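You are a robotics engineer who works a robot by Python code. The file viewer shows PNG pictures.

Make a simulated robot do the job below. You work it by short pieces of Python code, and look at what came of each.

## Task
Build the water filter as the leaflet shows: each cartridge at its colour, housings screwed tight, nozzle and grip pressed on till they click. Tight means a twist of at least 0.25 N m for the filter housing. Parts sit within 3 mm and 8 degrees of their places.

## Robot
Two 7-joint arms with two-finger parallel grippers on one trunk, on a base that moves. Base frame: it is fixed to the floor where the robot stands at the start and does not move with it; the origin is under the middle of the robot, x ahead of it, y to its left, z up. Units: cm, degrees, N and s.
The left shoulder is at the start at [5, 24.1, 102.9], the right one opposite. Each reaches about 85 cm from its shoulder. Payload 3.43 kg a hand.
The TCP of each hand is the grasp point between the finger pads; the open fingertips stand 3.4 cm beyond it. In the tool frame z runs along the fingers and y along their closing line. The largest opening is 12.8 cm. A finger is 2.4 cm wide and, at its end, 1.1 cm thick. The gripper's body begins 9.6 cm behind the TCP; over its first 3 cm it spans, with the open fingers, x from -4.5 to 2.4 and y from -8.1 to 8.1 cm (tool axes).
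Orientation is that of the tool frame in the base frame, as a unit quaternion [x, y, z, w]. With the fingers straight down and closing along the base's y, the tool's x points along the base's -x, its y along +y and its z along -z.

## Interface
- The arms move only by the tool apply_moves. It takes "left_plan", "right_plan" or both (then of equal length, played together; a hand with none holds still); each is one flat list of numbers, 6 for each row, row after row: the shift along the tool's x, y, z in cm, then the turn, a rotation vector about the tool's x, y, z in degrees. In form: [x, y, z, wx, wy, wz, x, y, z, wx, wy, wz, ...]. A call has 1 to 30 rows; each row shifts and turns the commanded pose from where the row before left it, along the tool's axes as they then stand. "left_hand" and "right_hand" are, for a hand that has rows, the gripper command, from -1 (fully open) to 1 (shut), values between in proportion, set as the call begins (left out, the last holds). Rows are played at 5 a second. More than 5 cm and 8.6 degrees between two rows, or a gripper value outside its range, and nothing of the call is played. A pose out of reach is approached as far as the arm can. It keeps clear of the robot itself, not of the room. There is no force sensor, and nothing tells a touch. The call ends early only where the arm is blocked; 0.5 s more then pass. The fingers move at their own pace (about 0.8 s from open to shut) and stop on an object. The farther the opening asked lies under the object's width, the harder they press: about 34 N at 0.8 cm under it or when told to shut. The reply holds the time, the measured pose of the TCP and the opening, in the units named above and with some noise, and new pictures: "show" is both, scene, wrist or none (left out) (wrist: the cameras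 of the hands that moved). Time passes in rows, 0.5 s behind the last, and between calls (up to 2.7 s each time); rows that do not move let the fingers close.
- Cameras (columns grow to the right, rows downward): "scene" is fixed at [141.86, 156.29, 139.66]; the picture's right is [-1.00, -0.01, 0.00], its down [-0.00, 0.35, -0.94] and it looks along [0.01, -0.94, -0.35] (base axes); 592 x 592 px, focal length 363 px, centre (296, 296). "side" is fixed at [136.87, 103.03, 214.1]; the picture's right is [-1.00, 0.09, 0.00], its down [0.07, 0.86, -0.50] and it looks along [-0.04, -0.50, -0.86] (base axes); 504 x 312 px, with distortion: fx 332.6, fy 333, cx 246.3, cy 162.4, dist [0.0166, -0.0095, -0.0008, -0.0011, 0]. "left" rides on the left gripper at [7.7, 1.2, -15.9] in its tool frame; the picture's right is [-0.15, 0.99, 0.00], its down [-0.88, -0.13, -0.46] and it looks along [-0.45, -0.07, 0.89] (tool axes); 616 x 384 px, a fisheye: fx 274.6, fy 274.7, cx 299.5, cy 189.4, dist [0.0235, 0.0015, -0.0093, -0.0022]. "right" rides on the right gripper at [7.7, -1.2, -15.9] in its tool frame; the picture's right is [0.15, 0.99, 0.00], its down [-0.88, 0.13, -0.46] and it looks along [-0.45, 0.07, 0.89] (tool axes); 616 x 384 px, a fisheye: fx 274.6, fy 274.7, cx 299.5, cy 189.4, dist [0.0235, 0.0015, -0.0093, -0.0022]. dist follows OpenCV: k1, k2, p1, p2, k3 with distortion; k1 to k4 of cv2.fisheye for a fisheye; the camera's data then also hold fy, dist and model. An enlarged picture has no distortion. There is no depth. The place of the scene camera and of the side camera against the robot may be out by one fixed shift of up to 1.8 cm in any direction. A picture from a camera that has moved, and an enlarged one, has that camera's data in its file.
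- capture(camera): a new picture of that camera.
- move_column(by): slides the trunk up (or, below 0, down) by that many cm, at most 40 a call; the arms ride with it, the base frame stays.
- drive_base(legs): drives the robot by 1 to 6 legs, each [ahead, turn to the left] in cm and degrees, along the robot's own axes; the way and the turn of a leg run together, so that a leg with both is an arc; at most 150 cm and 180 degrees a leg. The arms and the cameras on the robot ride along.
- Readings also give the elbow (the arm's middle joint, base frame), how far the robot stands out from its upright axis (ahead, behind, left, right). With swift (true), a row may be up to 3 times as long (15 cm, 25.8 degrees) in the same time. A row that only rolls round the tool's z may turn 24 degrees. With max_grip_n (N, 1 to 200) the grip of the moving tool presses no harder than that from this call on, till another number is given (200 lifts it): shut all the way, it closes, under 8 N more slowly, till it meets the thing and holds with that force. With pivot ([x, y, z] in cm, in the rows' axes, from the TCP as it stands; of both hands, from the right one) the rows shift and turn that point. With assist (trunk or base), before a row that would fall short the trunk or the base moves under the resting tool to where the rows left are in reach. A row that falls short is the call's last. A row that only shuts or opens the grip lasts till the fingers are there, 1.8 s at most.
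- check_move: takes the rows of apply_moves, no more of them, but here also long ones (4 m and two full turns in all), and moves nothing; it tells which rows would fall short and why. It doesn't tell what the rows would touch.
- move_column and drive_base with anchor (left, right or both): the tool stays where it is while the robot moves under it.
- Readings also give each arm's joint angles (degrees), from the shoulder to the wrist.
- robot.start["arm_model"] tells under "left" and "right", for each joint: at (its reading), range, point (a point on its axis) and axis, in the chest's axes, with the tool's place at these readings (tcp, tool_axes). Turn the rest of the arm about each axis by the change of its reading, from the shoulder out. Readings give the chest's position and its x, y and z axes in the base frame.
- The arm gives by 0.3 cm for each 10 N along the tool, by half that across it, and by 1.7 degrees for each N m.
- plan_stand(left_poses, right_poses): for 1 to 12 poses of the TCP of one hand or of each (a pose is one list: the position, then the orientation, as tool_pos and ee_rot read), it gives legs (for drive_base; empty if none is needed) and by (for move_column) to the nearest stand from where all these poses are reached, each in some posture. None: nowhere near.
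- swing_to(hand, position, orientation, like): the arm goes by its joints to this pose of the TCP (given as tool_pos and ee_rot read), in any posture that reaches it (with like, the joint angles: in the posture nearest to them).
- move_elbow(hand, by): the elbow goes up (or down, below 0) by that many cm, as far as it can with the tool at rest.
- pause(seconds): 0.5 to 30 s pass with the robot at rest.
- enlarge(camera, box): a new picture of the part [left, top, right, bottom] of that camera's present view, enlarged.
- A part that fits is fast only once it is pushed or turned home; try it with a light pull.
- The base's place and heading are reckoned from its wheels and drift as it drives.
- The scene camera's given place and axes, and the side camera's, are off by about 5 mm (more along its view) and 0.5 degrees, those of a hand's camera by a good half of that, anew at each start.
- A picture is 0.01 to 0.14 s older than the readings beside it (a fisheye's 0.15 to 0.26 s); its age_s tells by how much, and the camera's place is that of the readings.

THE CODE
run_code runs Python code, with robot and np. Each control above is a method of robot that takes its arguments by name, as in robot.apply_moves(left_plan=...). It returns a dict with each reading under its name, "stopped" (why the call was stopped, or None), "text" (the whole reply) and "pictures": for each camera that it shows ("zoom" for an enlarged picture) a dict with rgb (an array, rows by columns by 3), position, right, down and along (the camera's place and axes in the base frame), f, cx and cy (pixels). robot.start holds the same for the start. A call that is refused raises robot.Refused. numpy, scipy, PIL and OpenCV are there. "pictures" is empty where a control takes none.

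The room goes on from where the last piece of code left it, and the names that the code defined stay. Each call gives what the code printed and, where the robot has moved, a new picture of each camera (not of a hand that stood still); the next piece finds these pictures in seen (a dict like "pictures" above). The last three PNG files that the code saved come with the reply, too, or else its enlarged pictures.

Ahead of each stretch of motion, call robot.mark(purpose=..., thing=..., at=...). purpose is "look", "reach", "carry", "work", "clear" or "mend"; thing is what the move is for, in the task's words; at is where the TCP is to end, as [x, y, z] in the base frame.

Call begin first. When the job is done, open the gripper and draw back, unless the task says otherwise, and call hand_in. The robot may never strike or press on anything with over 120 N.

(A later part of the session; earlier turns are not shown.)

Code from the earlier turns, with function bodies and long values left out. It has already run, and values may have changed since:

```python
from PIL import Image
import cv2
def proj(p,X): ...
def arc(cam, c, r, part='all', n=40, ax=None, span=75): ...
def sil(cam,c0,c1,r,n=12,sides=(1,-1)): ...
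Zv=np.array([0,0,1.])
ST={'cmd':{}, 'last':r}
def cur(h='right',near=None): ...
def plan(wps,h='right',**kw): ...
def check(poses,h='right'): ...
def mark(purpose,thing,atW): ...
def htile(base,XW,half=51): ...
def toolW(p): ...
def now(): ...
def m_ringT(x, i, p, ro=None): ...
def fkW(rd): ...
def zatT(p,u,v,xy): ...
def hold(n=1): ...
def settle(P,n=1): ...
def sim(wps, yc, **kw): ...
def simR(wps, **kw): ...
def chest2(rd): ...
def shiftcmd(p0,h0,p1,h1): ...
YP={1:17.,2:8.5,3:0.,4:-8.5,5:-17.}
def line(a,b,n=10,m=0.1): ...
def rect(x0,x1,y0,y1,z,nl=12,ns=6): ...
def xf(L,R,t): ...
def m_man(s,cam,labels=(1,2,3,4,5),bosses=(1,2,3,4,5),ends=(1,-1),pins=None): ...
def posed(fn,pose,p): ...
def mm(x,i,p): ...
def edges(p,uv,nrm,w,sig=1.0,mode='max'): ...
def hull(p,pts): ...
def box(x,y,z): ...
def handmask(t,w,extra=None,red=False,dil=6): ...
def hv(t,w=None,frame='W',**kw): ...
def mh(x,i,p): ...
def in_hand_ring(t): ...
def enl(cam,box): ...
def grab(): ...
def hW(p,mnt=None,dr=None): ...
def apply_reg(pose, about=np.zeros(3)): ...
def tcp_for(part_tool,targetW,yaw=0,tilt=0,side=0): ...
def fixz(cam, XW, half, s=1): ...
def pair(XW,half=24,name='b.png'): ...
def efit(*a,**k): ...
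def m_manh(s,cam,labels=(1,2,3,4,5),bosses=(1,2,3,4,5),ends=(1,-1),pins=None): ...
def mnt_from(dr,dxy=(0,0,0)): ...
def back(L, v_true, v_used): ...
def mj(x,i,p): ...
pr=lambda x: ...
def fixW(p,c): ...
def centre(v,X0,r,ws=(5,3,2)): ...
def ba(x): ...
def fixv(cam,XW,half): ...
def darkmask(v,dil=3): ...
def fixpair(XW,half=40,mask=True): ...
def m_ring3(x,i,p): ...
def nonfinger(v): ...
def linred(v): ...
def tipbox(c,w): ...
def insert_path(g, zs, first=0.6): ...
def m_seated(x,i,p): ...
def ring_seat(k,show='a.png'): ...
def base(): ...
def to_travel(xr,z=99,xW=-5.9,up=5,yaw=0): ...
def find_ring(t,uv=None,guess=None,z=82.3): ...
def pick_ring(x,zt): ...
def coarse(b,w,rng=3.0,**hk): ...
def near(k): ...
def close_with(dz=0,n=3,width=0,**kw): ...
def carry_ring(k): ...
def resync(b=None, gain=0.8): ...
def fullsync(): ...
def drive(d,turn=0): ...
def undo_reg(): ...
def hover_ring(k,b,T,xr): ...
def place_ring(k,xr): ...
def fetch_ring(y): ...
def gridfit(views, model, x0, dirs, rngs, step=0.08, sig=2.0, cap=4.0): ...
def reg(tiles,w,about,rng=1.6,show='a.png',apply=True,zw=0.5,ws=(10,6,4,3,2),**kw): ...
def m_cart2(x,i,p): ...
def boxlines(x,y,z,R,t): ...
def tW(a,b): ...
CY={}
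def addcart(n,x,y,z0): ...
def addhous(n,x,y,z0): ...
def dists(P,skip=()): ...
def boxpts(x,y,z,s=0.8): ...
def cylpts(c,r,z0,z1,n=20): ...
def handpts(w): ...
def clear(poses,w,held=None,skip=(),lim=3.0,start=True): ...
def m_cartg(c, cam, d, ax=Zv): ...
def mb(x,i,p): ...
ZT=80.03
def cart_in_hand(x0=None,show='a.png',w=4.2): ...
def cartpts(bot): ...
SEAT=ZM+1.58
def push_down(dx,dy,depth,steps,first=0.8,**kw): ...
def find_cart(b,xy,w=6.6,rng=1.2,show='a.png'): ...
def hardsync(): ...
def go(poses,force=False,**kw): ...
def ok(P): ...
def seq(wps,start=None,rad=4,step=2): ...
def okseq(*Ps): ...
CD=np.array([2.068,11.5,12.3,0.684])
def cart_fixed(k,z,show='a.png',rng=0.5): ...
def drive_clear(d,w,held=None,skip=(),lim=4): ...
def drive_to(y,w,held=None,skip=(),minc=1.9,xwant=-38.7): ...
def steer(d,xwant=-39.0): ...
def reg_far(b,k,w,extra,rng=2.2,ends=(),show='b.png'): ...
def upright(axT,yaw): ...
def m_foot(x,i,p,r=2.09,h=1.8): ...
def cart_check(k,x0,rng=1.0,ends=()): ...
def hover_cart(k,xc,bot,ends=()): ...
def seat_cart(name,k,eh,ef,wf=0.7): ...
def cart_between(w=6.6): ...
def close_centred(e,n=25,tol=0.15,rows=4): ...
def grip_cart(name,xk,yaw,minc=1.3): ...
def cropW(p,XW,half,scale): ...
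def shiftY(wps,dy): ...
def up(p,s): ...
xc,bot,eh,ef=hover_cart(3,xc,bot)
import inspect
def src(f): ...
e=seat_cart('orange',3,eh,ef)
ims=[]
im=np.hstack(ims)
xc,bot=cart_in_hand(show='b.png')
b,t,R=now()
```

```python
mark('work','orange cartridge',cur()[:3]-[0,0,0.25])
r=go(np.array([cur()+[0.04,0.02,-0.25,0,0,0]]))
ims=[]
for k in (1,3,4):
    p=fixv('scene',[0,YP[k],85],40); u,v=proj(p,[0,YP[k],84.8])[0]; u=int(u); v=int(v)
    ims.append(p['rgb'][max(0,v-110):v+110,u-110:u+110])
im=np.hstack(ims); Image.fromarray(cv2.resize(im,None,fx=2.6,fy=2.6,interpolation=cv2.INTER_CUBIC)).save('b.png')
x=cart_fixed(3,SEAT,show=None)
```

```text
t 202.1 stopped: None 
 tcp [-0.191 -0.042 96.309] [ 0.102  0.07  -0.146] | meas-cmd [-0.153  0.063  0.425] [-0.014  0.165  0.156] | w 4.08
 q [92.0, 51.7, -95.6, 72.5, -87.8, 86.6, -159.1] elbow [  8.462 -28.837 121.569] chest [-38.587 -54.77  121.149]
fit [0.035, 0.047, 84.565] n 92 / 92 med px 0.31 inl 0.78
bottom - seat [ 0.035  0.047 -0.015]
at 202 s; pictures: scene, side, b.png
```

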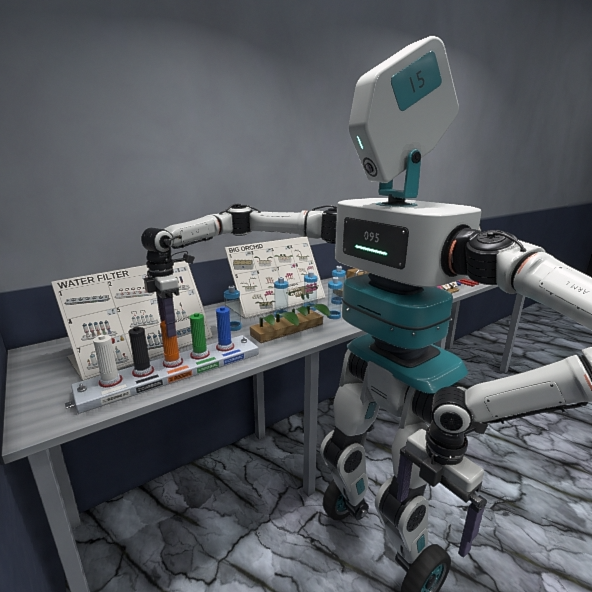

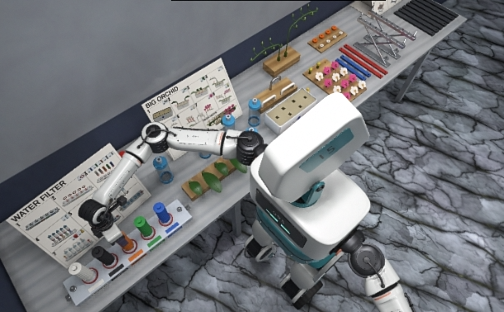

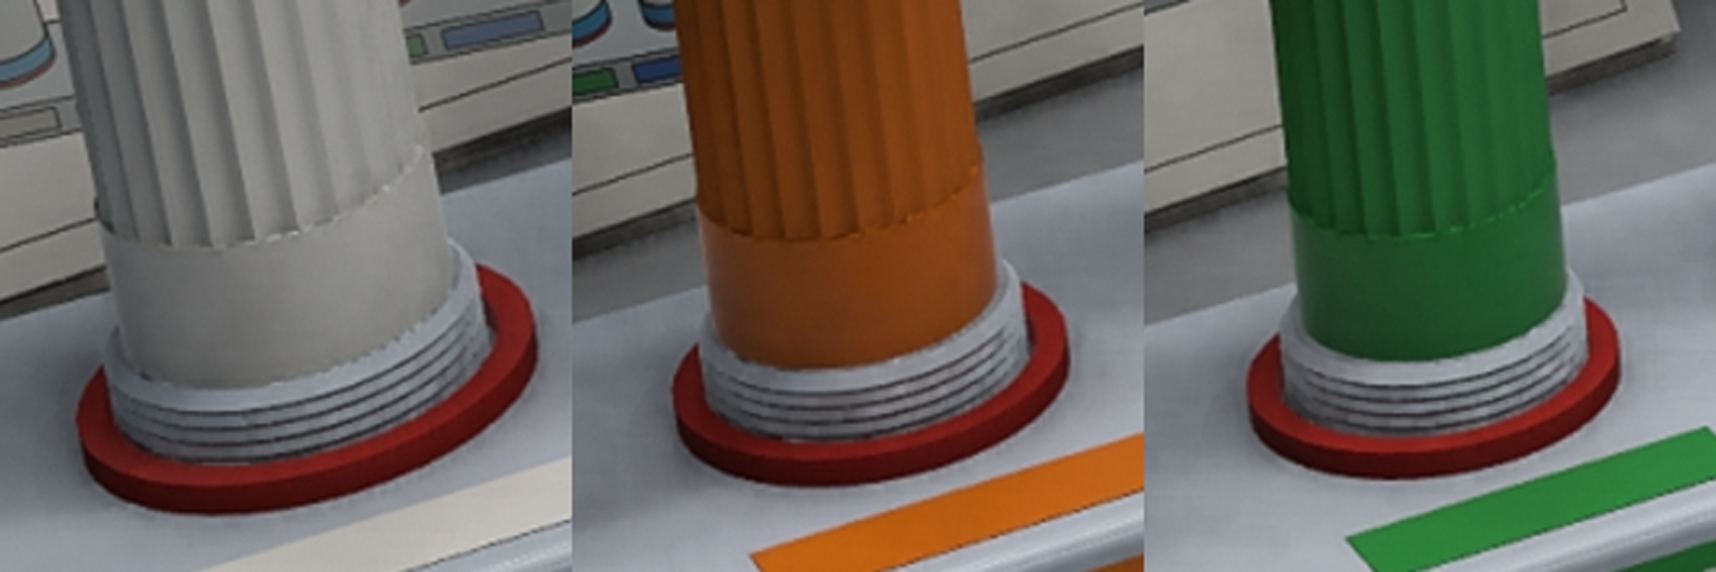

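```python
a=robot.enlarge(camera='scene',box=[50,270,150,370])['pictures']['zoom']['rgb']
b=robot.enlarge(camera='scene',box=[210,255,350,345])['pictures']['zoom']['rgb']
c=robot.enlarge(camera='side',box=[140,90,280,190])['pictures']['zoom']['rgb']
Image.fromarray(a).save('a.png');Image.fromarray(b).save('b.png');Image.fromarray(c).save('c.png')
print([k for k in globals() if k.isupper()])
```

```text
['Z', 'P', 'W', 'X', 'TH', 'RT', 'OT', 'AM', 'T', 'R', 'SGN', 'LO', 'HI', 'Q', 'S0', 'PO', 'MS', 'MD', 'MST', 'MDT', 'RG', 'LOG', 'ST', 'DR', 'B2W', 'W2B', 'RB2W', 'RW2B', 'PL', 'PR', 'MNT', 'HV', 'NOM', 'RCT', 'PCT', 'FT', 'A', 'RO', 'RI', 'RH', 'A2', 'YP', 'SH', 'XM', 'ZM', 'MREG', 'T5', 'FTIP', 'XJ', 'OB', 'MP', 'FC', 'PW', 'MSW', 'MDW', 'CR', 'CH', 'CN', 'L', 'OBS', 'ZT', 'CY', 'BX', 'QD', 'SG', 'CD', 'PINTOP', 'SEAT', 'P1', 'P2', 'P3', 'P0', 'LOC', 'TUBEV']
at 202 s; pictures: a.png, b.png, c.png
```

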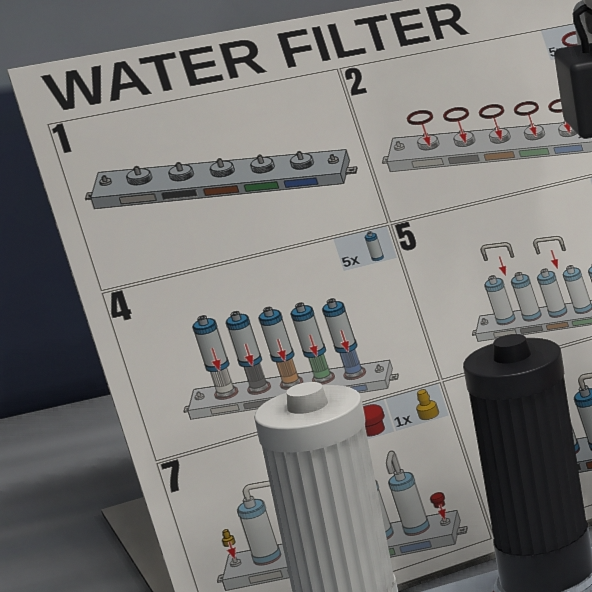

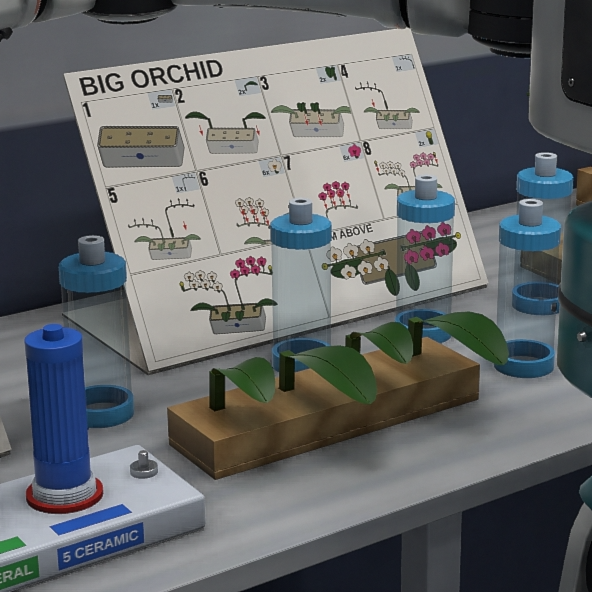

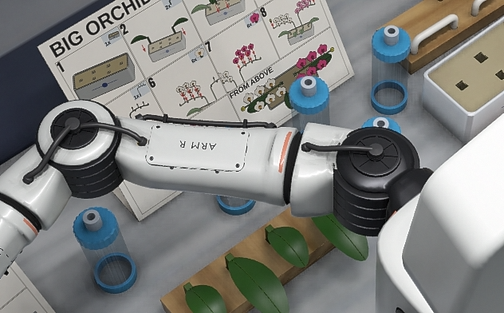

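```python
def m_hous(c,cam,d,ax=Zv,parts=('ring','cap','port'),inner=True):
    # c bottom centre; d: ringR, ringH, capR, cap0, cap1, portR, portTop, holeR, ringRi
    c=np.array(c,float); ax=np.array(ax,float)/np.linalg.norm(ax); L=[]
    if 'ring' in parts:
        L+=[arc(cam,c,d[0],'near',30,ax=ax,span=75),sil(cam,c+ax*0.2,c+ax*(d[1]-0.2),d[0],4),arc(cam,c+ax*d[1],d[0],'near',24,ax=ax,span=70)]
        if inner: L+=[arc(cam,c+ax*d[1],d[0],'far',20,ax=ax,span=55)]
    if 'cap' in parts:
        L+=[arc(cam,c+ax*d[3],d[2],'near',30,ax=ax,span=75),sil(cam,c+ax*(d[3]+0.2),c+ax*(d[4]-0.2),d[2],4),arc(cam,c+ax*d[4],d[2],(85,140),10,ax=ax),arc(cam,c+ax*d[4],d[2],(220,275),10,ax=ax)]
    if 'port' in parts:
        L+=[sil(cam,c+ax*(d[4]+0.2),c+ax*(d[6]-0.2),d[5],5),arc(cam,c+ax*d[6],d[5],'far',14,ax=ax,span=80),arc(cam,c+ax*d[4],d[5],'near',12,ax=ax,span=70),arc(cam,c+ax*d[6],d[7],'all',14,ax=ax)]
    return L
HD=np.array([2.87,1.5,2.9,12.9,14.6,1.1,16.6,0.54,2.48])
fv=[fixv(cn,[17.5,-28.6,88.3],42) for cn in ('scene','side')]
x=efit(fv,lambda x,i,p:m_hous([x[0],x[1],x[2]],p['position'],x[3:]),np.r_[17.5,-28.6,ZT,HD],ws=(8,6,4,3,2),thr=1.0,prior=lambda x:np.r_[(x[2]-ZT)*3,(x[3:]-HD)*1.0],show='a.png')
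print(x)
```

```text
fit [17.538, -28.653, 79.989, 2.875, 1.446, 2.838, 12.81, 14.571, 1.079, 16.628, 0.54, 2.48] n 357 / 380 med px 0.30 inl 0.83
[ 17.538 -28.653  79.989   2.875   1.446   2.838  12.81   14.571   1.079  16.628   0.54    2.48 ]
at 202 s; pictures: a.png
```

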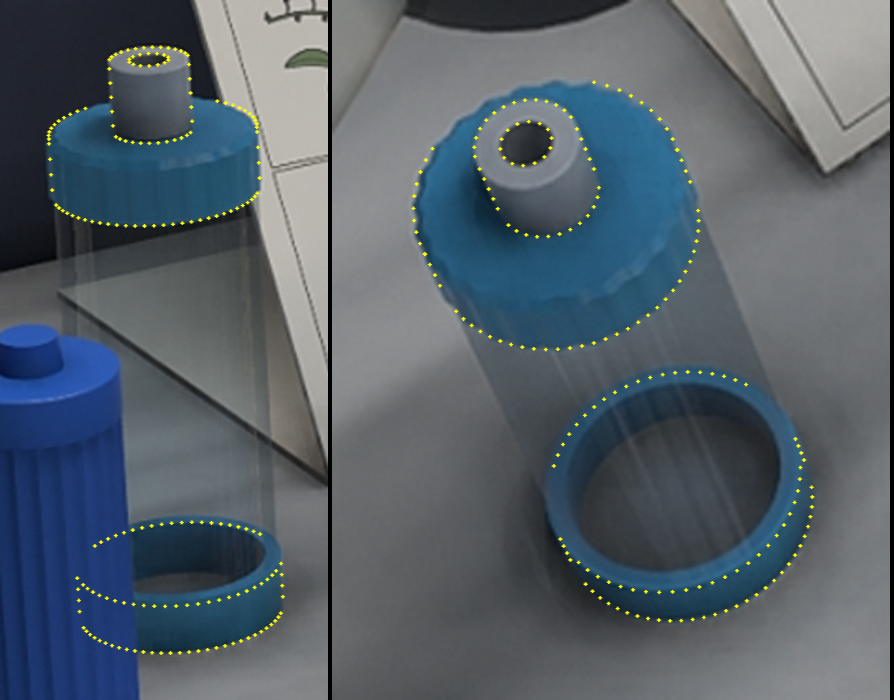

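```python
HD=x[3:].copy(); H1=x[:3].copy(); addhous('h1',H1[0],H1[1],ZT)
addcart('c3',0,0,SEAT)
print(robot.start['text'][:1800]); print({k:v for k,v in ST['last'].items() if k not in('pictures','text')})
def houspts(bot): return np.vstack([cylpts(bot[:2],2.9,bot[2]-14.6,bot[2])])
for yaw in (0,-20,-45,-70,-90):
    c=cur()
    P1=seq([c+[0,0,6.5,0,0,0],[H1[0],H1[1],103.5,yaw,0,0],[H1[0],H1[1],94.6,yaw,0,0]])
    P2=seq([[H1[0],H1[1],104,yaw,0,0],[11,-14,113,yaw/2,0,0],[0,0,113,0,0,0],[0,0,99,0,0,0]],start=P1[-1])
    print(yaw,okseq(P1),okseq(P1,P2))
```

```text
t: 0.0
left_tool_pos: [52.48, 23.23, 102.38]
left_ee_rot: [0.0, 1.0, 0.0, -0.001]
left_gripper_width: 12.81
left_joint angles: [112.8, 32.2, -84.3, 68.0, -77.9, 113.5, -140.6]
left_elbow: [30.25, 38.87, 113.74]
right_tool_pos: [35.42, -11.36, 107.09]
right_ee_rot: [0.0, 1.0, -0.001, 0.0]
right_gripper_width: 12.79
right_joint angles: [118.9, 28.9, -72.5, 97.6, -57.6, 115.2, -99.8]
right_elbow: [29.47, -37.36, 117.09]
trunk travel left (down, up): [-20.0, 20.1]
robot x, y, heading: [-0.2, 0.65, 0.1]
stands out: [57.3, 28.0, 45.4, 44.1]
chest position: [-0.04, -0.09, 102.89]
chest axes: [[1.0, 0.0, 0.0], [0.0, 1.0, 0.0], [0.0, 0.0, 1.0]]
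{'stopped': None, 't': 202.1, 'left_tool_pos': [114.96, 103.2, 75.89], 'left_ee_rot': [-0.334, 0.943, 0.0, 0.001], 'left_gripper_width': 12.81, 'left_joint angles': [69.0, 74.8, -114.5, 122.4, -122.8, 57.1, -121.1], 'left_elbow': [91.62, 110.0, 116.74], 'right_tool_pos': [180.75, 63.67, 96.26], 'right_ee_rot': [-0.331, 0.944, -0.001, 0.001], 'right_gripper_width': 4.08, 'right_joint angles': [92.0, 51.7, -95.6, 72.5, -87.8, 86.6, -159.1], 'right_elbow': [163.62, 38.96, 121.52], "right joints allow a turn about the tool's z of": [330.0, -10.0], 'trunk travel left (down, up)': [-38.2, 2.0], 'robot x, y, heading': [114.24, 59.76, 38.7], 'stands out': [58.9, 28.0, 60.2, 53.3], 'chest position': [114.02, 59.6, 121.1], 'chest axes': [[0.7796, 0.6263, 0.0007], [-0.6263, 0.7796, -0.0003], [-0.0007, -0.0002, 1.0]]}
0 FAIL at [ 15.5 -25.4 103.4   0. ]:  row 9, 10 (row 9: joint 7 at its end (1 is at the shoulder); short by 0.9 cm and 0.0 degrees; another posture of the arm reaches the last pos FAIL at [ 15.5 -25.4 103.4   0. ]:  row 9, 10 (row 9: joint 7 at its end (1 is at the shoulder); short by 0.9 cm and 0.0 degrees; another posture of the arm reaches the last pos
-20 OK OK
-45 OK OK
-70 OK OK
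-90 OK OK
at 202 s; pictures: scene, side
```

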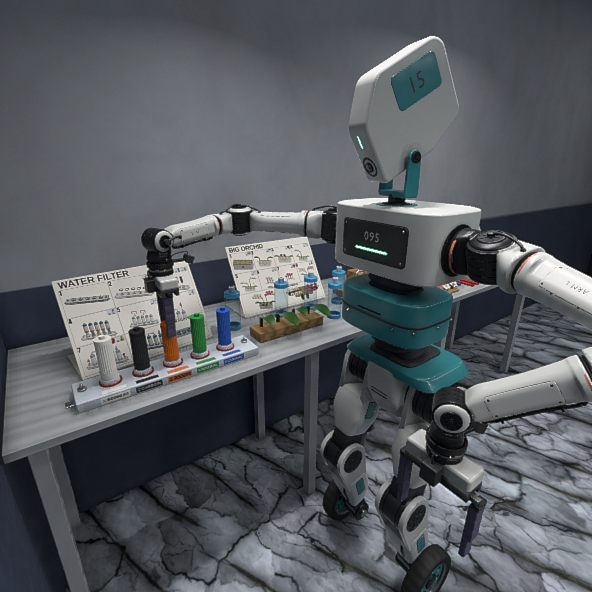

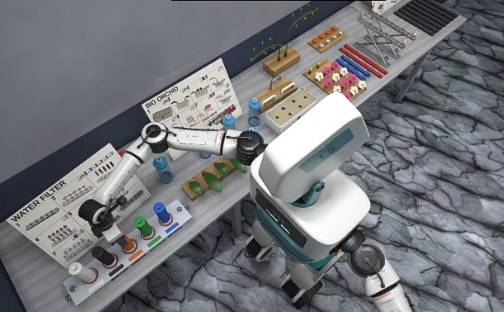

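```python
c=cur(); mark('clear','orange cartridge',c+[0,0,6,0,0,0])
r=go(hold(1),width=8.4)
HW=8.4; yaw=-35
g=np.array([H1[0],H1[1],100.3,yaw,0,0])
P=settle(plan([c+[0,0,7.6,0,0,0],g+[0,0,3.2,0,0,0],g],rad=3.0,v1=0.6),2); print(len(P),ok(P)); cl=clear(P,HW,skip=('c3',)); cl=clear(P[2:],HW,start=False)
assert all(v[0]>1.2 for v in cl.values())
mark('reach','filter housing',[H1[0],H1[1],94.6]); r=go(P)
b,t,R=now()
```

```text
t 203.5 stopped: None 
 tcp [-0.173 -0.132 95.979] [ 0.102  0.032 -0.254] | meas-cmd [-0.136 -0.028  0.095] [-0.014  0.127  0.048] | w 8.41
 q [91.7, 51.7, -95.6, 72.6, -87.9, 86.2, -159.1] elbow [  8.688 -28.697 121.729] chest [-38.604 -54.743 121.039]
14 OK
clearance {'h1': (2.6, [17.5, -28.7, 100.3, -35.0])}
clearance {'h1': (2.6, [17.5, -28.7, 100.3, -35.0])}
t 206.4 stopped: None 
 tcp [ 17.431 -28.733 100.409] [-34.874  -0.004  -0.115] | meas-cmd [-0.107 -0.08   0.109] [ 0.126 -0.004 -0.115] | w 8.41
 q [104.2, 110.6, -94.0, 110.2, -91.6, 100.5, -145.2] elbow [ 15.312 -58.049 118.899] chest [-38.423 -54.772 120.869]
now [ 17.453 -28.714 100.368] [-35.012   0.105  -0.25 ] | -cmd [-0.086 -0.061  0.068] [-0.012  0.105 -0.25 ]
at 206 s; pictures: scene, right, side
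```

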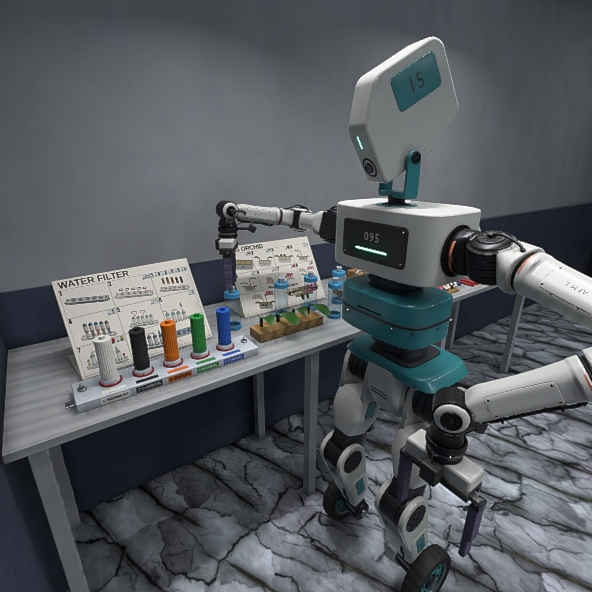

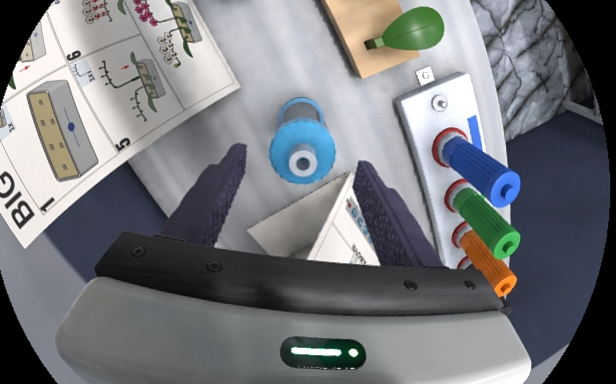

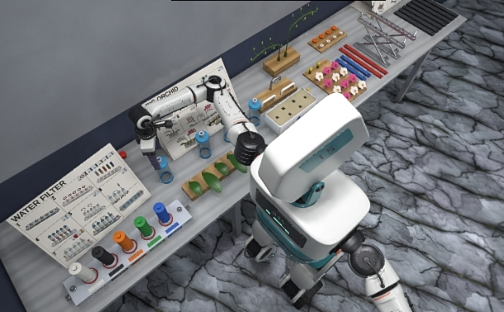

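```python
def m_housh(c,cam,d,ax=Zv,ring=True):
    c=np.array(c,float); ax=np.array(ax,float)/np.linalg.norm(ax)
    L=[arc(cam,c+ax*d[3],d[2],'near',24,ax=ax,span=55),arc(cam,c+ax*d[4],d[2],(85,275),36,ax=ax),
       arc(cam,c+ax*d[6],d[5],(80,280),18,ax=ax),arc(cam,c+ax*d[4],d[5],'near',12,ax=ax,span=60),arc(cam,c+ax*d[6],d[7],'all',16,ax=ax)]
    if ring: L+=[arc(cam,c,d[0],'near',36,ax=ax,span=72),arc(cam,c+ax*d[1],d[8],'near',20,ax=ax,span=50)]
    return L
t_=htile(b,[H1[0],H1[1],90],60); v=hv(t_,HW)
x=efit([v],lambda x,i,p:m_housh([x[0],x[1],x[2]],p['position'],x[3:]),np.r_[H1,HD],ws=(10,8,6,4,3,2),thr=1.0,prior=lambda x:np.r_[(x[2]-ZT)*20,(x[3:]-HD)*[3,10,3,10,20,3,20,3,3]],show='a.png')
Image.fromarray(t_['rgb']).save('b.png')
```

```text
fit [17.407, -28.67, 80.034, 2.787, 1.441, 2.747, 12.63, 14.709, 1.076, 16.675, 0.546, 2.317] n 142 / 162 med px 0.32 inl 0.73
at 206 s; pictures: a.png, b.png
```

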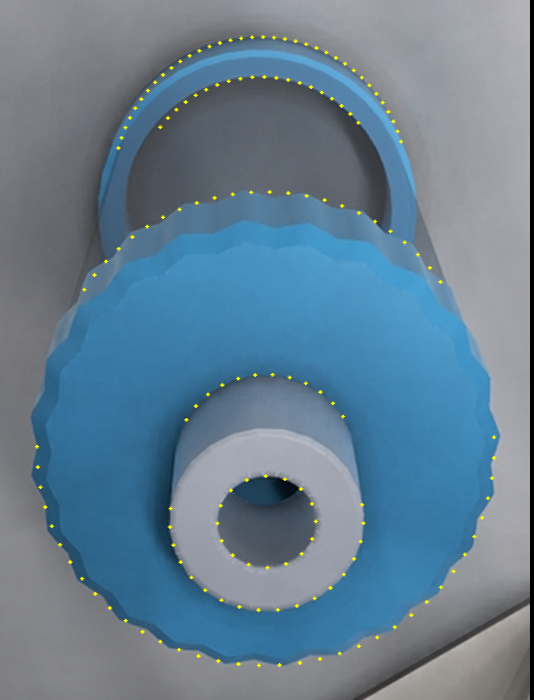

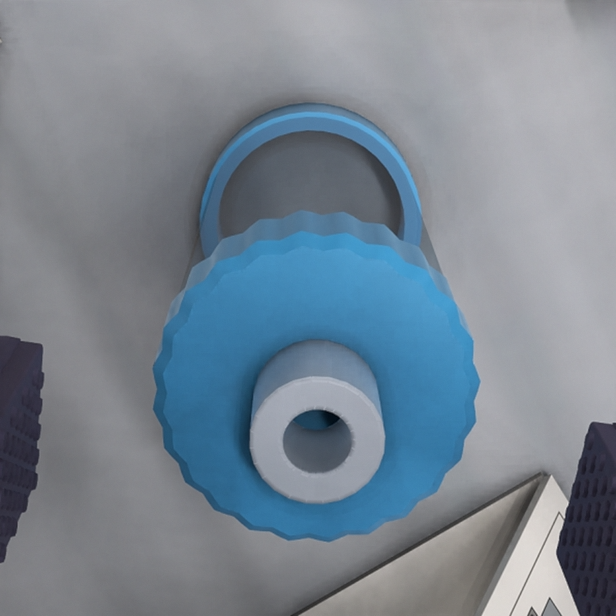

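```python
HDh=x[3:].copy(); xk=x[:3].copy(); HH=14.65
def hous_between(w=HW,show=None):
    t=enl('right',[230,80,370,220]); v=hv(t,w,'T',dil=3)
    mod=lambda x,i,p:m_housh(np.array(x)+Zv*HH,p['position'],HDh,-Zv)
    x0=gridfit([v],mod,[0,0,0.1],np.eye(3),(0.7,0.7,0.5),step=0.08)
    return efit([v],mod,x0,ws=(8,5,3,2),thr=1.0,show=show)
def hous_in_hand(x0=None,show='a.png',w=5.6,ring=True):
    t=enl('right',[230,80,370,220]); v=hv(t,w,'T',dil=3)
    def mod(x,i,p):
        ax=np.array([x[3],x[4],-1.]); ax/=np.linalg.norm(ax); return m_housh(np.array(x[:3])-ax*HH,p['position'],HDh,ax,ring)
    x0=np.array([0,0,0.1,0,0.]) if x0 is None else np.array(x0)
    x0=gridfit([v],mod,x0,np.eye(5)[:3],(0.5,0.2,0.5),step=0.07)
    x=efit([v],mod,x0,ws=(8,5,3,2),thr=1.0,show=show,prior=lambda x:x[3:5]*100)
    ax=np.array([x[3],x[4],-1.]); ax/=np.linalg.norm(ax); bot=x[:3]-ax*HH; print('top',x[:3],'bottom',bot,'tilt deg',np.degrees(x[3:5]))
    ST['tile']=t
    return x,bot
def grip_hous(name,xk,yaw,minc=1.2,n=20):
    g=np.array([xk[0],xk[1],ZT+HH,yaw,0,0])
    P=settle(plan([g+[0,0,4.5,0,0,0],g],rad=2.0,v1=0.5,acc=1.1,vmax=3.5),1); cl=clear(P,HW,skip=(name,)); assert all(v[0]>minc for v in cl.values())
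    mark('reach','filter housing',g); r=go(P)
    r=close_centred(hous_between(),n=n); assert 5.2<r['right_gripper_width']<6.0
    del CY[name]
    return hous_in_hand()
xc,bot=grip_hous('h1',xk+[0.04,0.03,0],yaw)
```

```text
clearance {}
t 207.6 stopped: None 
 tcp [ 17.303 -28.605  94.789] [-34.874  -0.007  -0.229] | meas-cmd [-0.144  0.035  0.109] [ 0.126 -0.007 -0.229] | w 8.41
 q [103.4, 111.3, -104.2, 110.3, -95.3, 90.1, -145.1] elbow [ 14.888 -58.517 118.779] chest [-38.62  -54.731 121.369]
grid [ 0.1  -0.06  0.46] score 599 next 460
fit [0.148, -0.059, 0.416] n 144 / 162 med px 0.54 inl 0.65
centre by [ 0.148 -0.059]
t 208.8 stopped: None 
 tcp [ 17.319 -28.681  94.839] [-34.874  -0.007  -0.229] | meas-cmd [-0.092  0.114  0.159] [ 0.126 -0.007 -0.229] | w 5.68
 q [103.3, 111.5, -104.2, 110.6, -95.3, 90.1, -145.1] elbow [ 15.153 -58.779 118.679] chest [-38.628 -54.724 121.369]
grid [-0.01 -0.06  0.13] score 546 next 465
fit [0.058, -0.044, 0.069, -0.002, -0.002] n 138 / 162 med px 0.56 inl 0.67
top [ 0.058 -0.044  0.069] bottom [ 0.093 -0.009 14.719] tilt deg [-0.135 -0.133]
at 209 s; pictures: scene, right, side, a.png
```

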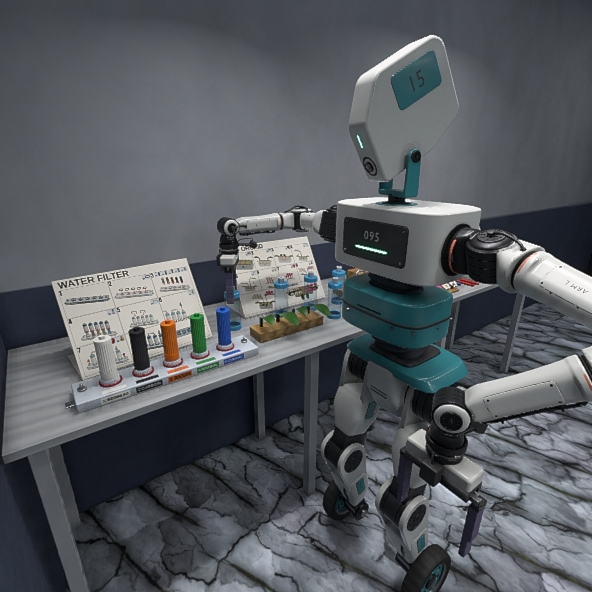

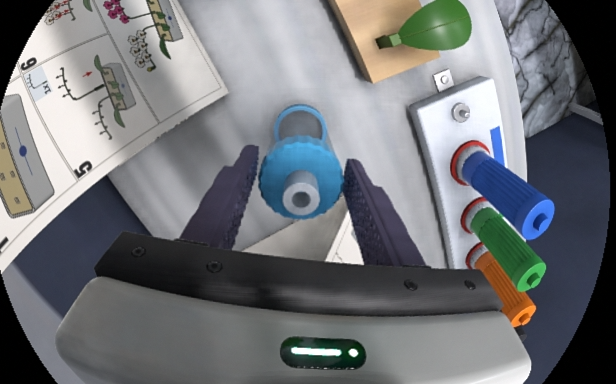

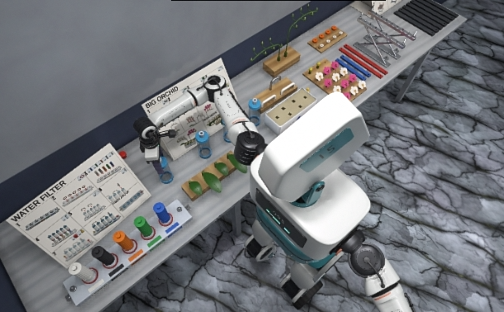

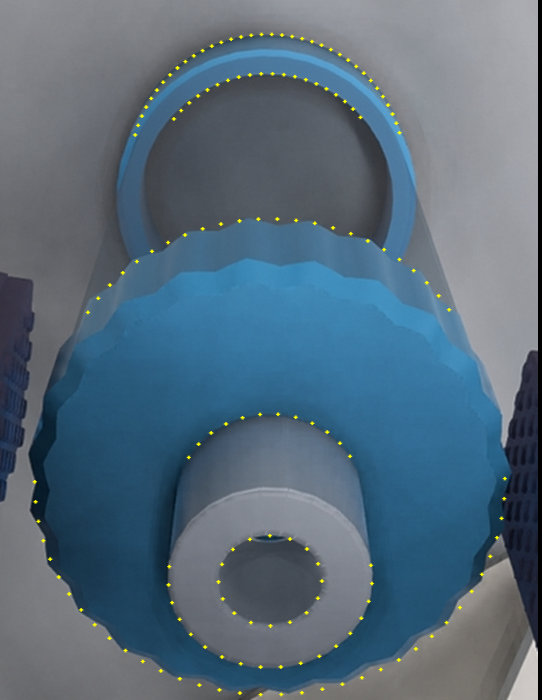

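```python
xc,bot=hous_in_hand(); b,t,R=now(); print(t+R@bot)
c=cur(); ts=upright([xc[3],xc[4],-1],0); g=tcp_for(bot,[0,0,96.9+0.9],0,*ts); print(g)
P=settle(plan([c+[0,0,4,0,0,0],[13,-15,111.5,-20,0,0],[3,-2,113.6,-3,0,0],g+[0,0,1.0,0,0,0],g],rad=7,v0=1.2,v1=0.5),2); print(len(P),ok(P)); print(np.round(P,1)); clear(P[2:],5.7,held=houspts(bot),start=False)
```

```text
grid [-0.01 -0.06  0.13] score 546 next 465
fit [0.045, -0.042, 0.093, -0.003, -0.002] n 137 / 162 med px 0.55 inl 0.69
top [ 0.045 -0.042  0.093] bottom [ 0.089 -0.012 14.743] tilt deg [-0.171 -0.114]
now [ 17.375 -28.78   94.867] [-35.004   0.078  -0.146] | -cmd [-0.035  0.016  0.187] [-0.004  0.078 -0.146]
[ 17.377 -28.865  80.123]
[ -0.042   0.045 112.543   0.      0.171  -0.114]
14 OK
[[ 17.4 -28.7  95.9 -34.9   0.    0. ]
 [ 17.1 -27.8  98.4 -33.9   0.    0. ]
 [ 16.3 -25.4 101.7 -31.3   0.    0. ]
 [ 15.2 -22.  105.  -27.6   0.    0. ]
 [ 14.1 -18.6 108.1 -23.9   0.    0. ]
 [ 12.3 -14.9 110.6 -19.6   0.    0. ]
 [  9.9 -11.  112.1 -14.8   0.    0. ]
 [  7.   -7.3 112.8  -9.9   0.   -0. ]
 [  4.   -3.5 113.3  -5.    0.   -0. ]
 [  1.6  -1.1 113.6  -1.6   0.1  -0.1]
 [  0.1  -0.  113.   -0.1   0.2  -0.1]
 [ -0.    0.  112.5   0.    0.2  -0.1]
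 [ -0.    0.  112.5   0.    0.2  -0.1]
 [ -0.    0.  112.5   0.    0.2  -0.1]]
clearance {'c4': (2.6, [5.5, -5.4, 113.0, -7.4]), 'c3': (1.2, [-0.0, 0.0, 112.5, 0.0])}
at 209 s; pictures: scene, side, a.png
```

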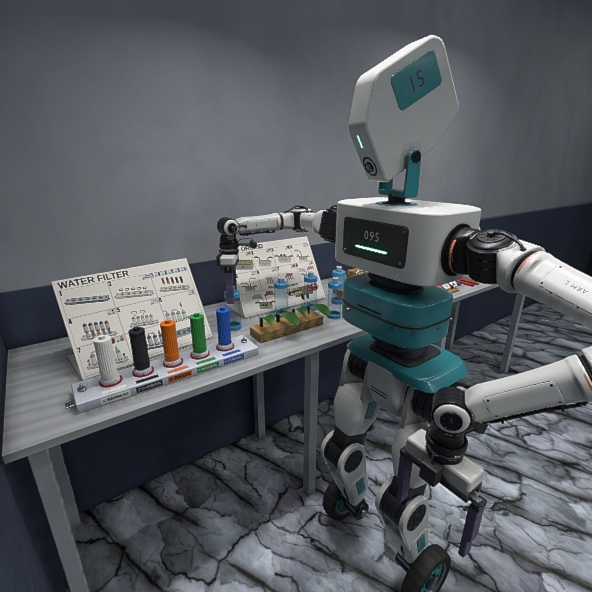

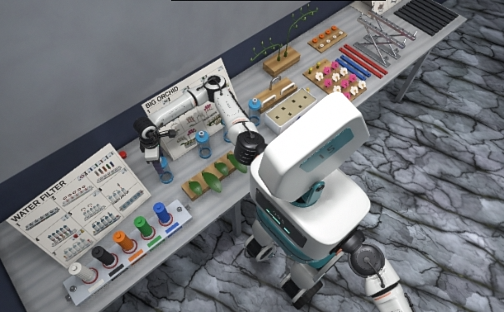

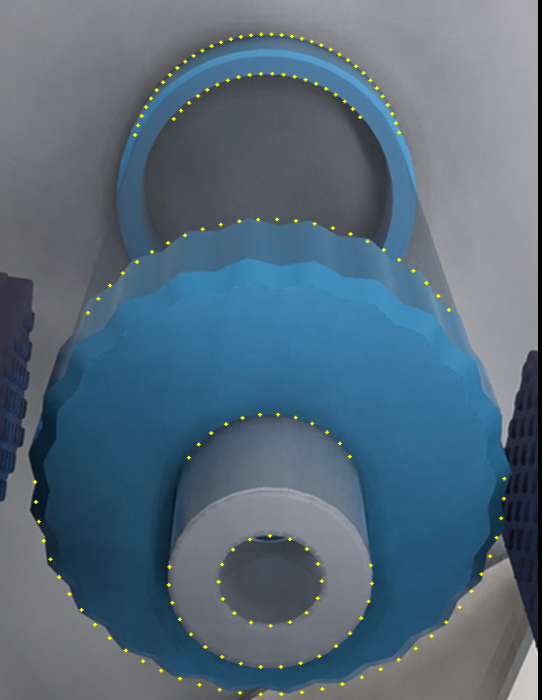

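```python
P=np.vstack([hold(1),P]); mark('carry','filter housing',[0,0,99.3]); r=go(P)
xc,bot=hous_in_hand(xc,show='b.png'); b,t,R=now(); print('bottom',t+R@bot)
```

```text
t 211.9 stopped: None 
 tcp [ -0.153   0.069 112.589] [ 0.248  0.108 -0.038] | meas-cmd [-0.112  0.024  0.046] [ 0.248 -0.063  0.076] | w 5.63
 q [107.2, 47.0, -90.0, 63.9, -84.9, 106.3, -162.3] elbow [  6.79  -27.581 127.349] chest [-38.578 -54.726 120.909]
grid [-0.08  0.08  0.2 ] score 539 next 445
fit [0.06, -0.0, 0.049, -0.002, 0.0] n 139 / 162 med px 0.43 inl 0.73
top [ 0.06  -0.     0.049] bottom [ 0.09  -0.001 14.699] tilt deg [-0.117  0.002]
now [ -0.194   0.062 112.514] [0.075 0.187 0.002] | -cmd [-0.152  0.017 -0.029] [0.075 0.016 0.116]
bottom [-0.194  0.02  97.815]
at 212 s; pictures: scene, right, side, b.png
```

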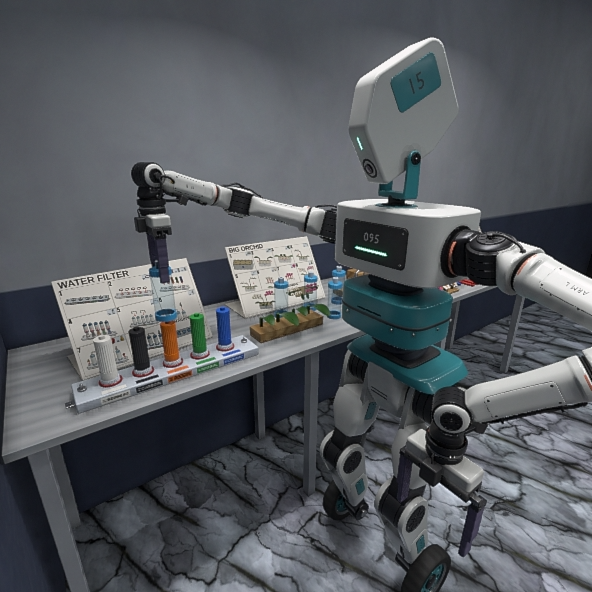

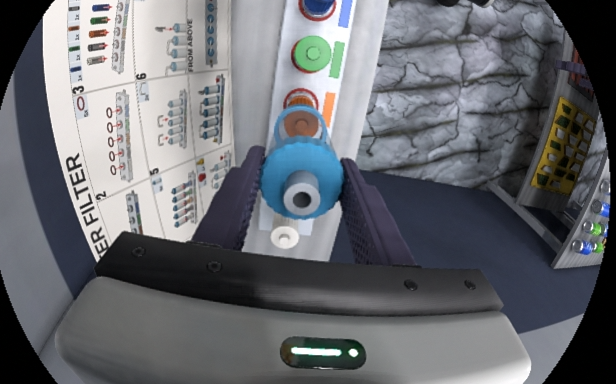

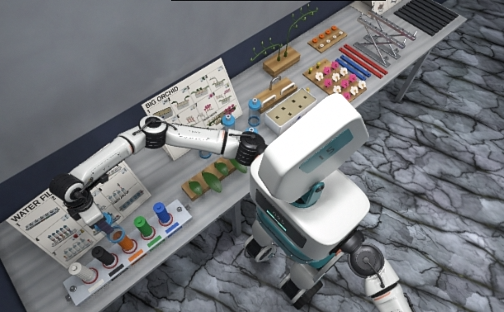

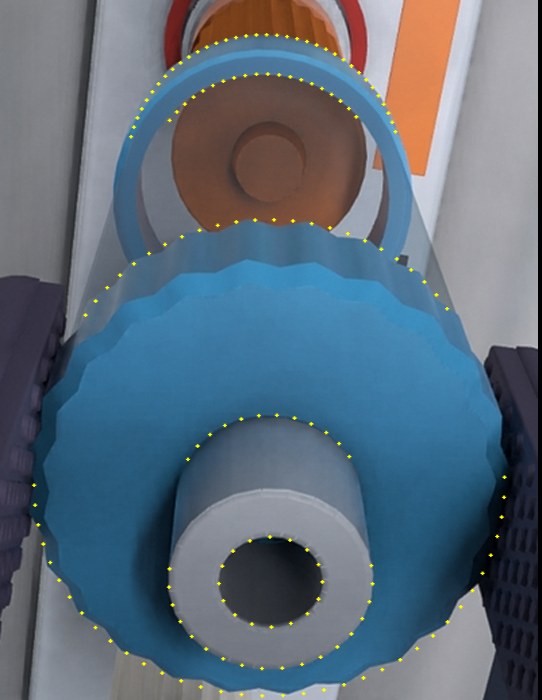

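```python
def m_ring(x,i,p,far=True):
    c=np.array(x[:3]); cam=p['position']; d=HD
    L=[arc(cam,c,d[0],'near',30,span=80),sil(cam,c+Zv*0.2,c+Zv*(d[1]-0.2),d[0],5),arc(cam,c+Zv*d[1],d[0],'near',24,span=75)]
    if far: L+=[arc(cam,c+Zv*d[1],d[0],(100,135),7),arc(cam,c+Zv*d[1],d[0],(225,260),7)]
    return L
def ring_fixed(x0,show='a.png',cams=('scene','side'),ws=(6,4,3,2),far=True):
    x0=np.array(x0,float); fv=[fixv(cn,x0+[0,0,1],40) for cn in cams]
    return efit(fv,lambda x,i,p:m_ring(x,i,p,far),x0,ws=ws,show=show,prior=lambda x:(x-x0)*1.0,thr=1.0)
def carttop_hand(t,R,k,show=None):
    tl=ST['tile']; v=hv(tl,5.6,'W',dil=3)
    mod=lambda x,i,p:[arc(p['position'],[x[0],x[1],96.08],CD[0]-0.02,(50,125),12),arc(p['position'],[x[0],x[1],96.08],CD[0]-0.02,(235,310),12),arc(p['position'],[x[0],x[1],96.88],CD[3],(70,290),16)]
    mod2=lambda x,i,p:[(a,b_) for a,b_ in mod(x,i,p)]
    x0=gridfit([v],mod,[0,YP[k]],np.eye(2),(1.5,1.5),step=0.06)
    return efit([v],mod,x0,ws=(6,4,3,2),thr=1.0,show=show)
_arc=arc
def arc(cam,c,*a,**k): return _arc(cam,np.array(c,float),*a,**k)
xf_=ring_fixed(t+R@bot); ct=carttop_hand(t,R,3,show='b.png'); print('fixed',xf_,'hand rel',(t+R@bot)[:2]-ct)
# cartridge top by fixed cams
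def m_ctop(x,i,p):
    c=np.array(x[:3]); cam=p['position']
    return [sil(cam,c-Zv*1.1,c-Zv*0.15,CD[0],5),arc(cam,c-Zv*1.25,CD[0],'near',20,span=70),arc(cam,c,CD[0],'near',20,span=70)]
x=efit([fixv(cn,[0,0,96],40) for cn in ('scene','side')],m_ctop,[0,0,96.08],ws=(5,3,2),thr=1.0,show='c.png')
```

```text
fit [-0.019, 0.195, 97.884] n 127 / 156 med px 0.46 inl 0.73
grid [-0.18  0.06] score 126 next 81
fit [-0.139, 0.066] n 39 / 40 med px 0.71 inl 0.59
fixed [-0.019  0.195 97.884] hand rel [-0.054 -0.047]
fit [-0.012, 0.057, 96.128] n 87 / 100 med px 0.43 inl 0.80
at 212 s; pictures: a.png, b.png, c.png
```

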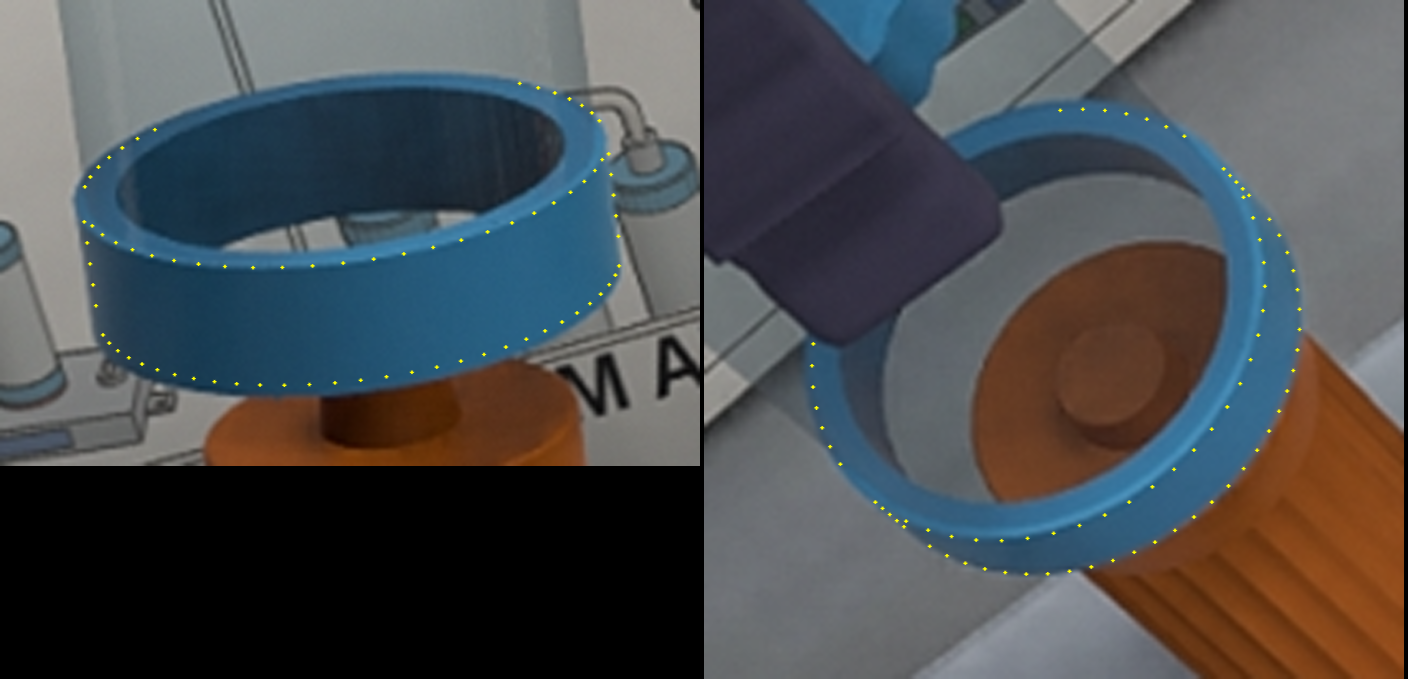

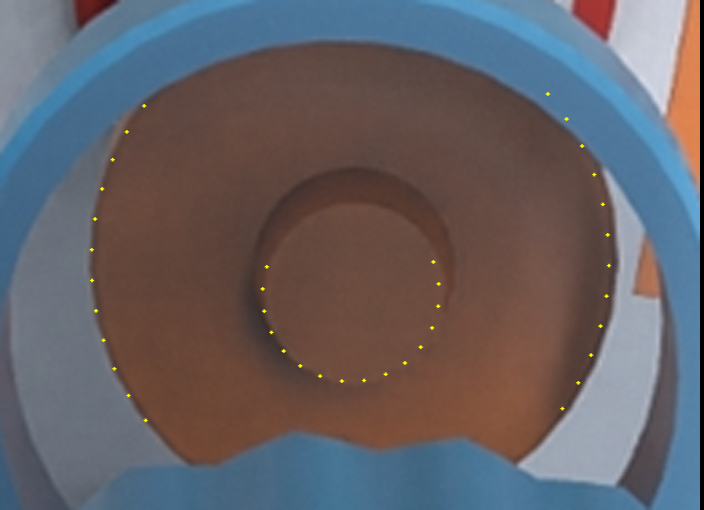

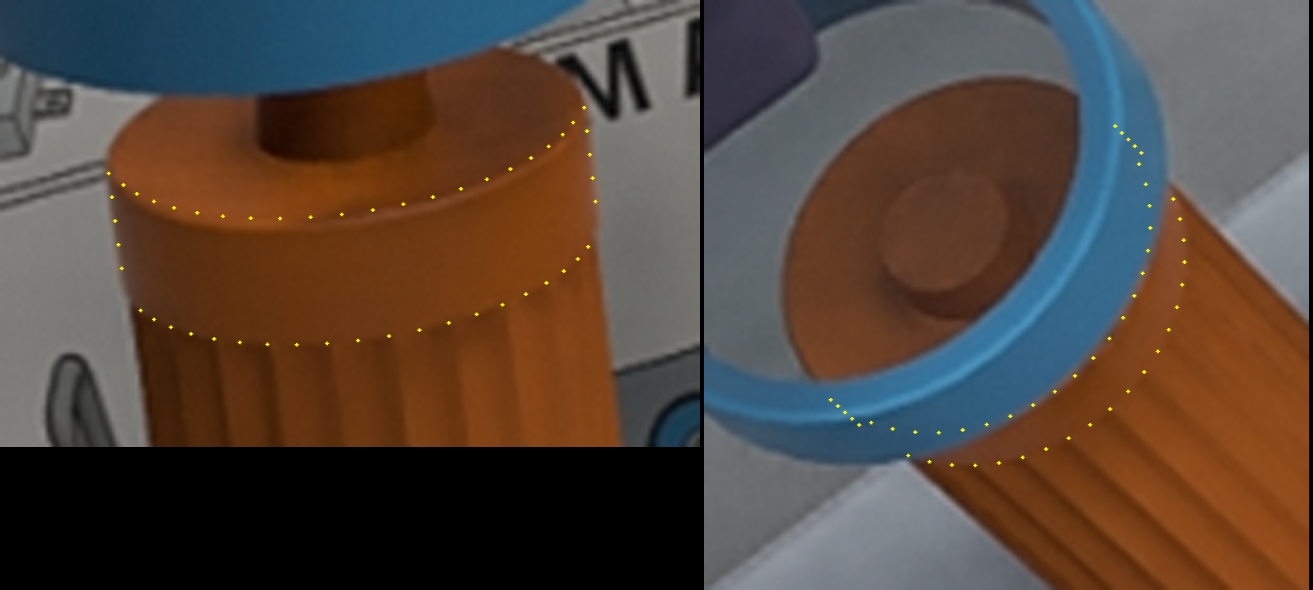

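```python
def m_ring2(c,cam,d,far=True):
    # d: R, H (top), Ri, chamfer
    c=np.array(c[:3],float)
    L=[arc(cam,c,d[0],'near',36,span=80),sil(cam,c+Zv*0.2,c+Zv*(d[1]-0.3),d[0],6),arc(cam,c+Zv*d[1],d[2],'near',20,span=70)]
    if far: L+=[arc(cam,c+Zv*(d[1]-d[3]),d[0],(95,130),7),arc(cam,c+Zv*(d[1]-d[3]),d[0],(230,265),7),arc(cam,c+Zv*d[1],d[2],(80,280),24)]
    return L
fv=[fixv(cn,[0,0,98.8],40) for cn in ('scene','side')]
d0=np.array([2.9,1.6,2.42,0.08])
x=efit(fv,lambda x,i,p:m_ring2(x,p['position'],x[3:]),np.r_[-0.05,0.1,97.8,d0],ws=(6,4,3,2),thr=1.0,prior=lambda x:(x[3:]-d0)*2,show='a.png')
```

```text
fit [0.118, 0.199, 97.695, 2.909, 1.605, 2.463, -0.005] n 209 / 212 med px 0.13 inl 0.96
at 212 s; pictures: a.png
```

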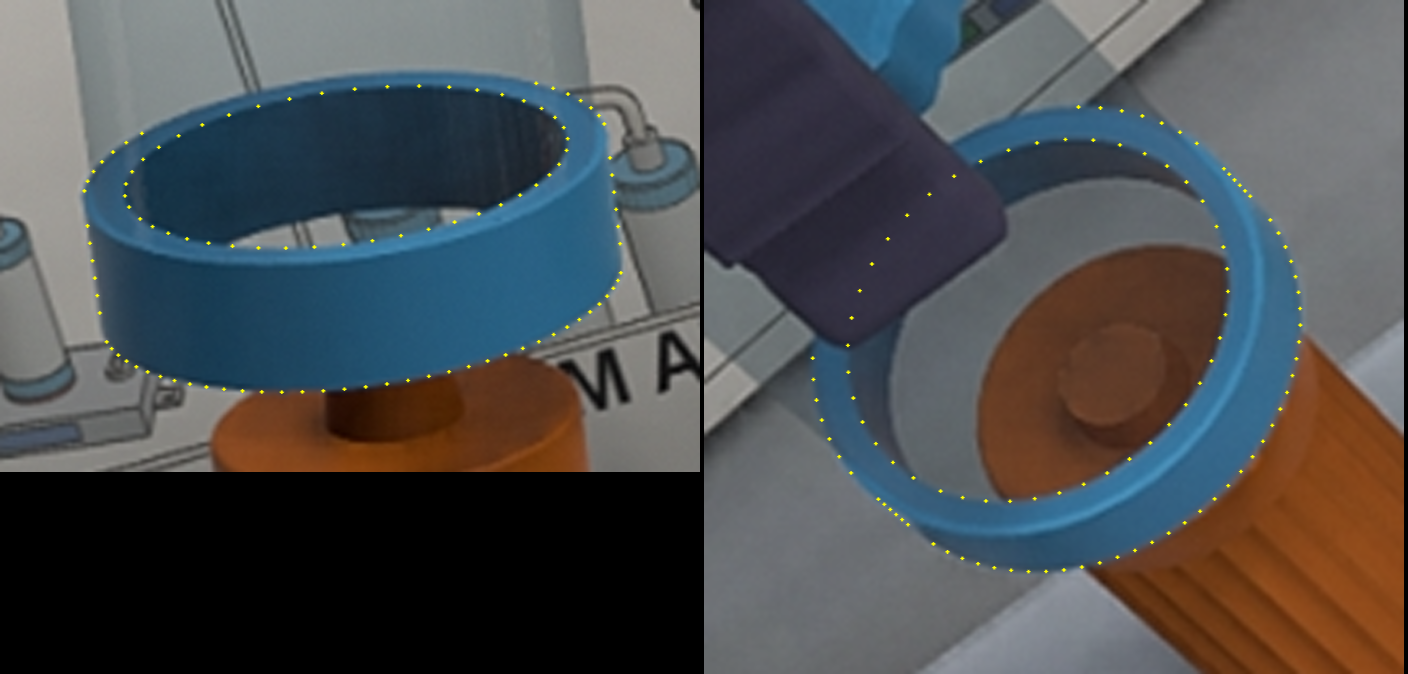

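```python
RD=np.array([2.909,1.605,2.463,0.0]); xr=x[:3].copy()
def ring_fixed(x0,show='a.png',cams=('scene','side'),ws=(6,4,3,2),far=True):
    x0=np.array(x0,float); fv=[fixv(cn,x0+[0,0,1],40) for cn in cams]
    return efit(fv,lambda x,i,p:m_ring2(x,p['position'],RD,far),x0,ws=ws,show=show,prior=lambda x:(x-x0)*1.0,thr=1.0)
v=hv(ST['tile'],5.6,'T',dil=3)
def mod(x,i,p):
    ax=np.array([x[3],x[4],-1.]); ax/=np.linalg.norm(ax); d=np.r_[RD[0],RD[1],x[5],x[6],14.6,x[7],x[8],x[9],RD[2]]; return m_housh(np.array(x[:3])-ax*14.6,p['position'],d,ax)
x0=np.r_[xc,2.8,12.8,1.08,16.6,0.545]
y=efit([v],mod,x0,ws=(8,5,3,2),thr=1.0,show='b.png',prior=lambda x:np.r_[x[3:5]*30,(x[5:]-x0[5:])*3])
ax=np.array([y[3],y[4],-1.]); print(t+R@(y[:3]-ax*14.6),t+R@y[:3])
fv=[fixv(cn,[0,0,111],40) for cn in ('scene',)]
Image.fromarray(fv[0]['rgb']).save('a.png')
```

```text
fit [-0.138, 0.029, 0.389, -0.003, 0.002, 2.778, 12.412, 1.107, 16.602, 0.561] n 142 / 162 med px 0.17 inl 0.82
[-0.191  0.198 97.526] [ -0.223   0.201 112.126]
at 212 s; pictures: b.png, a.png
```

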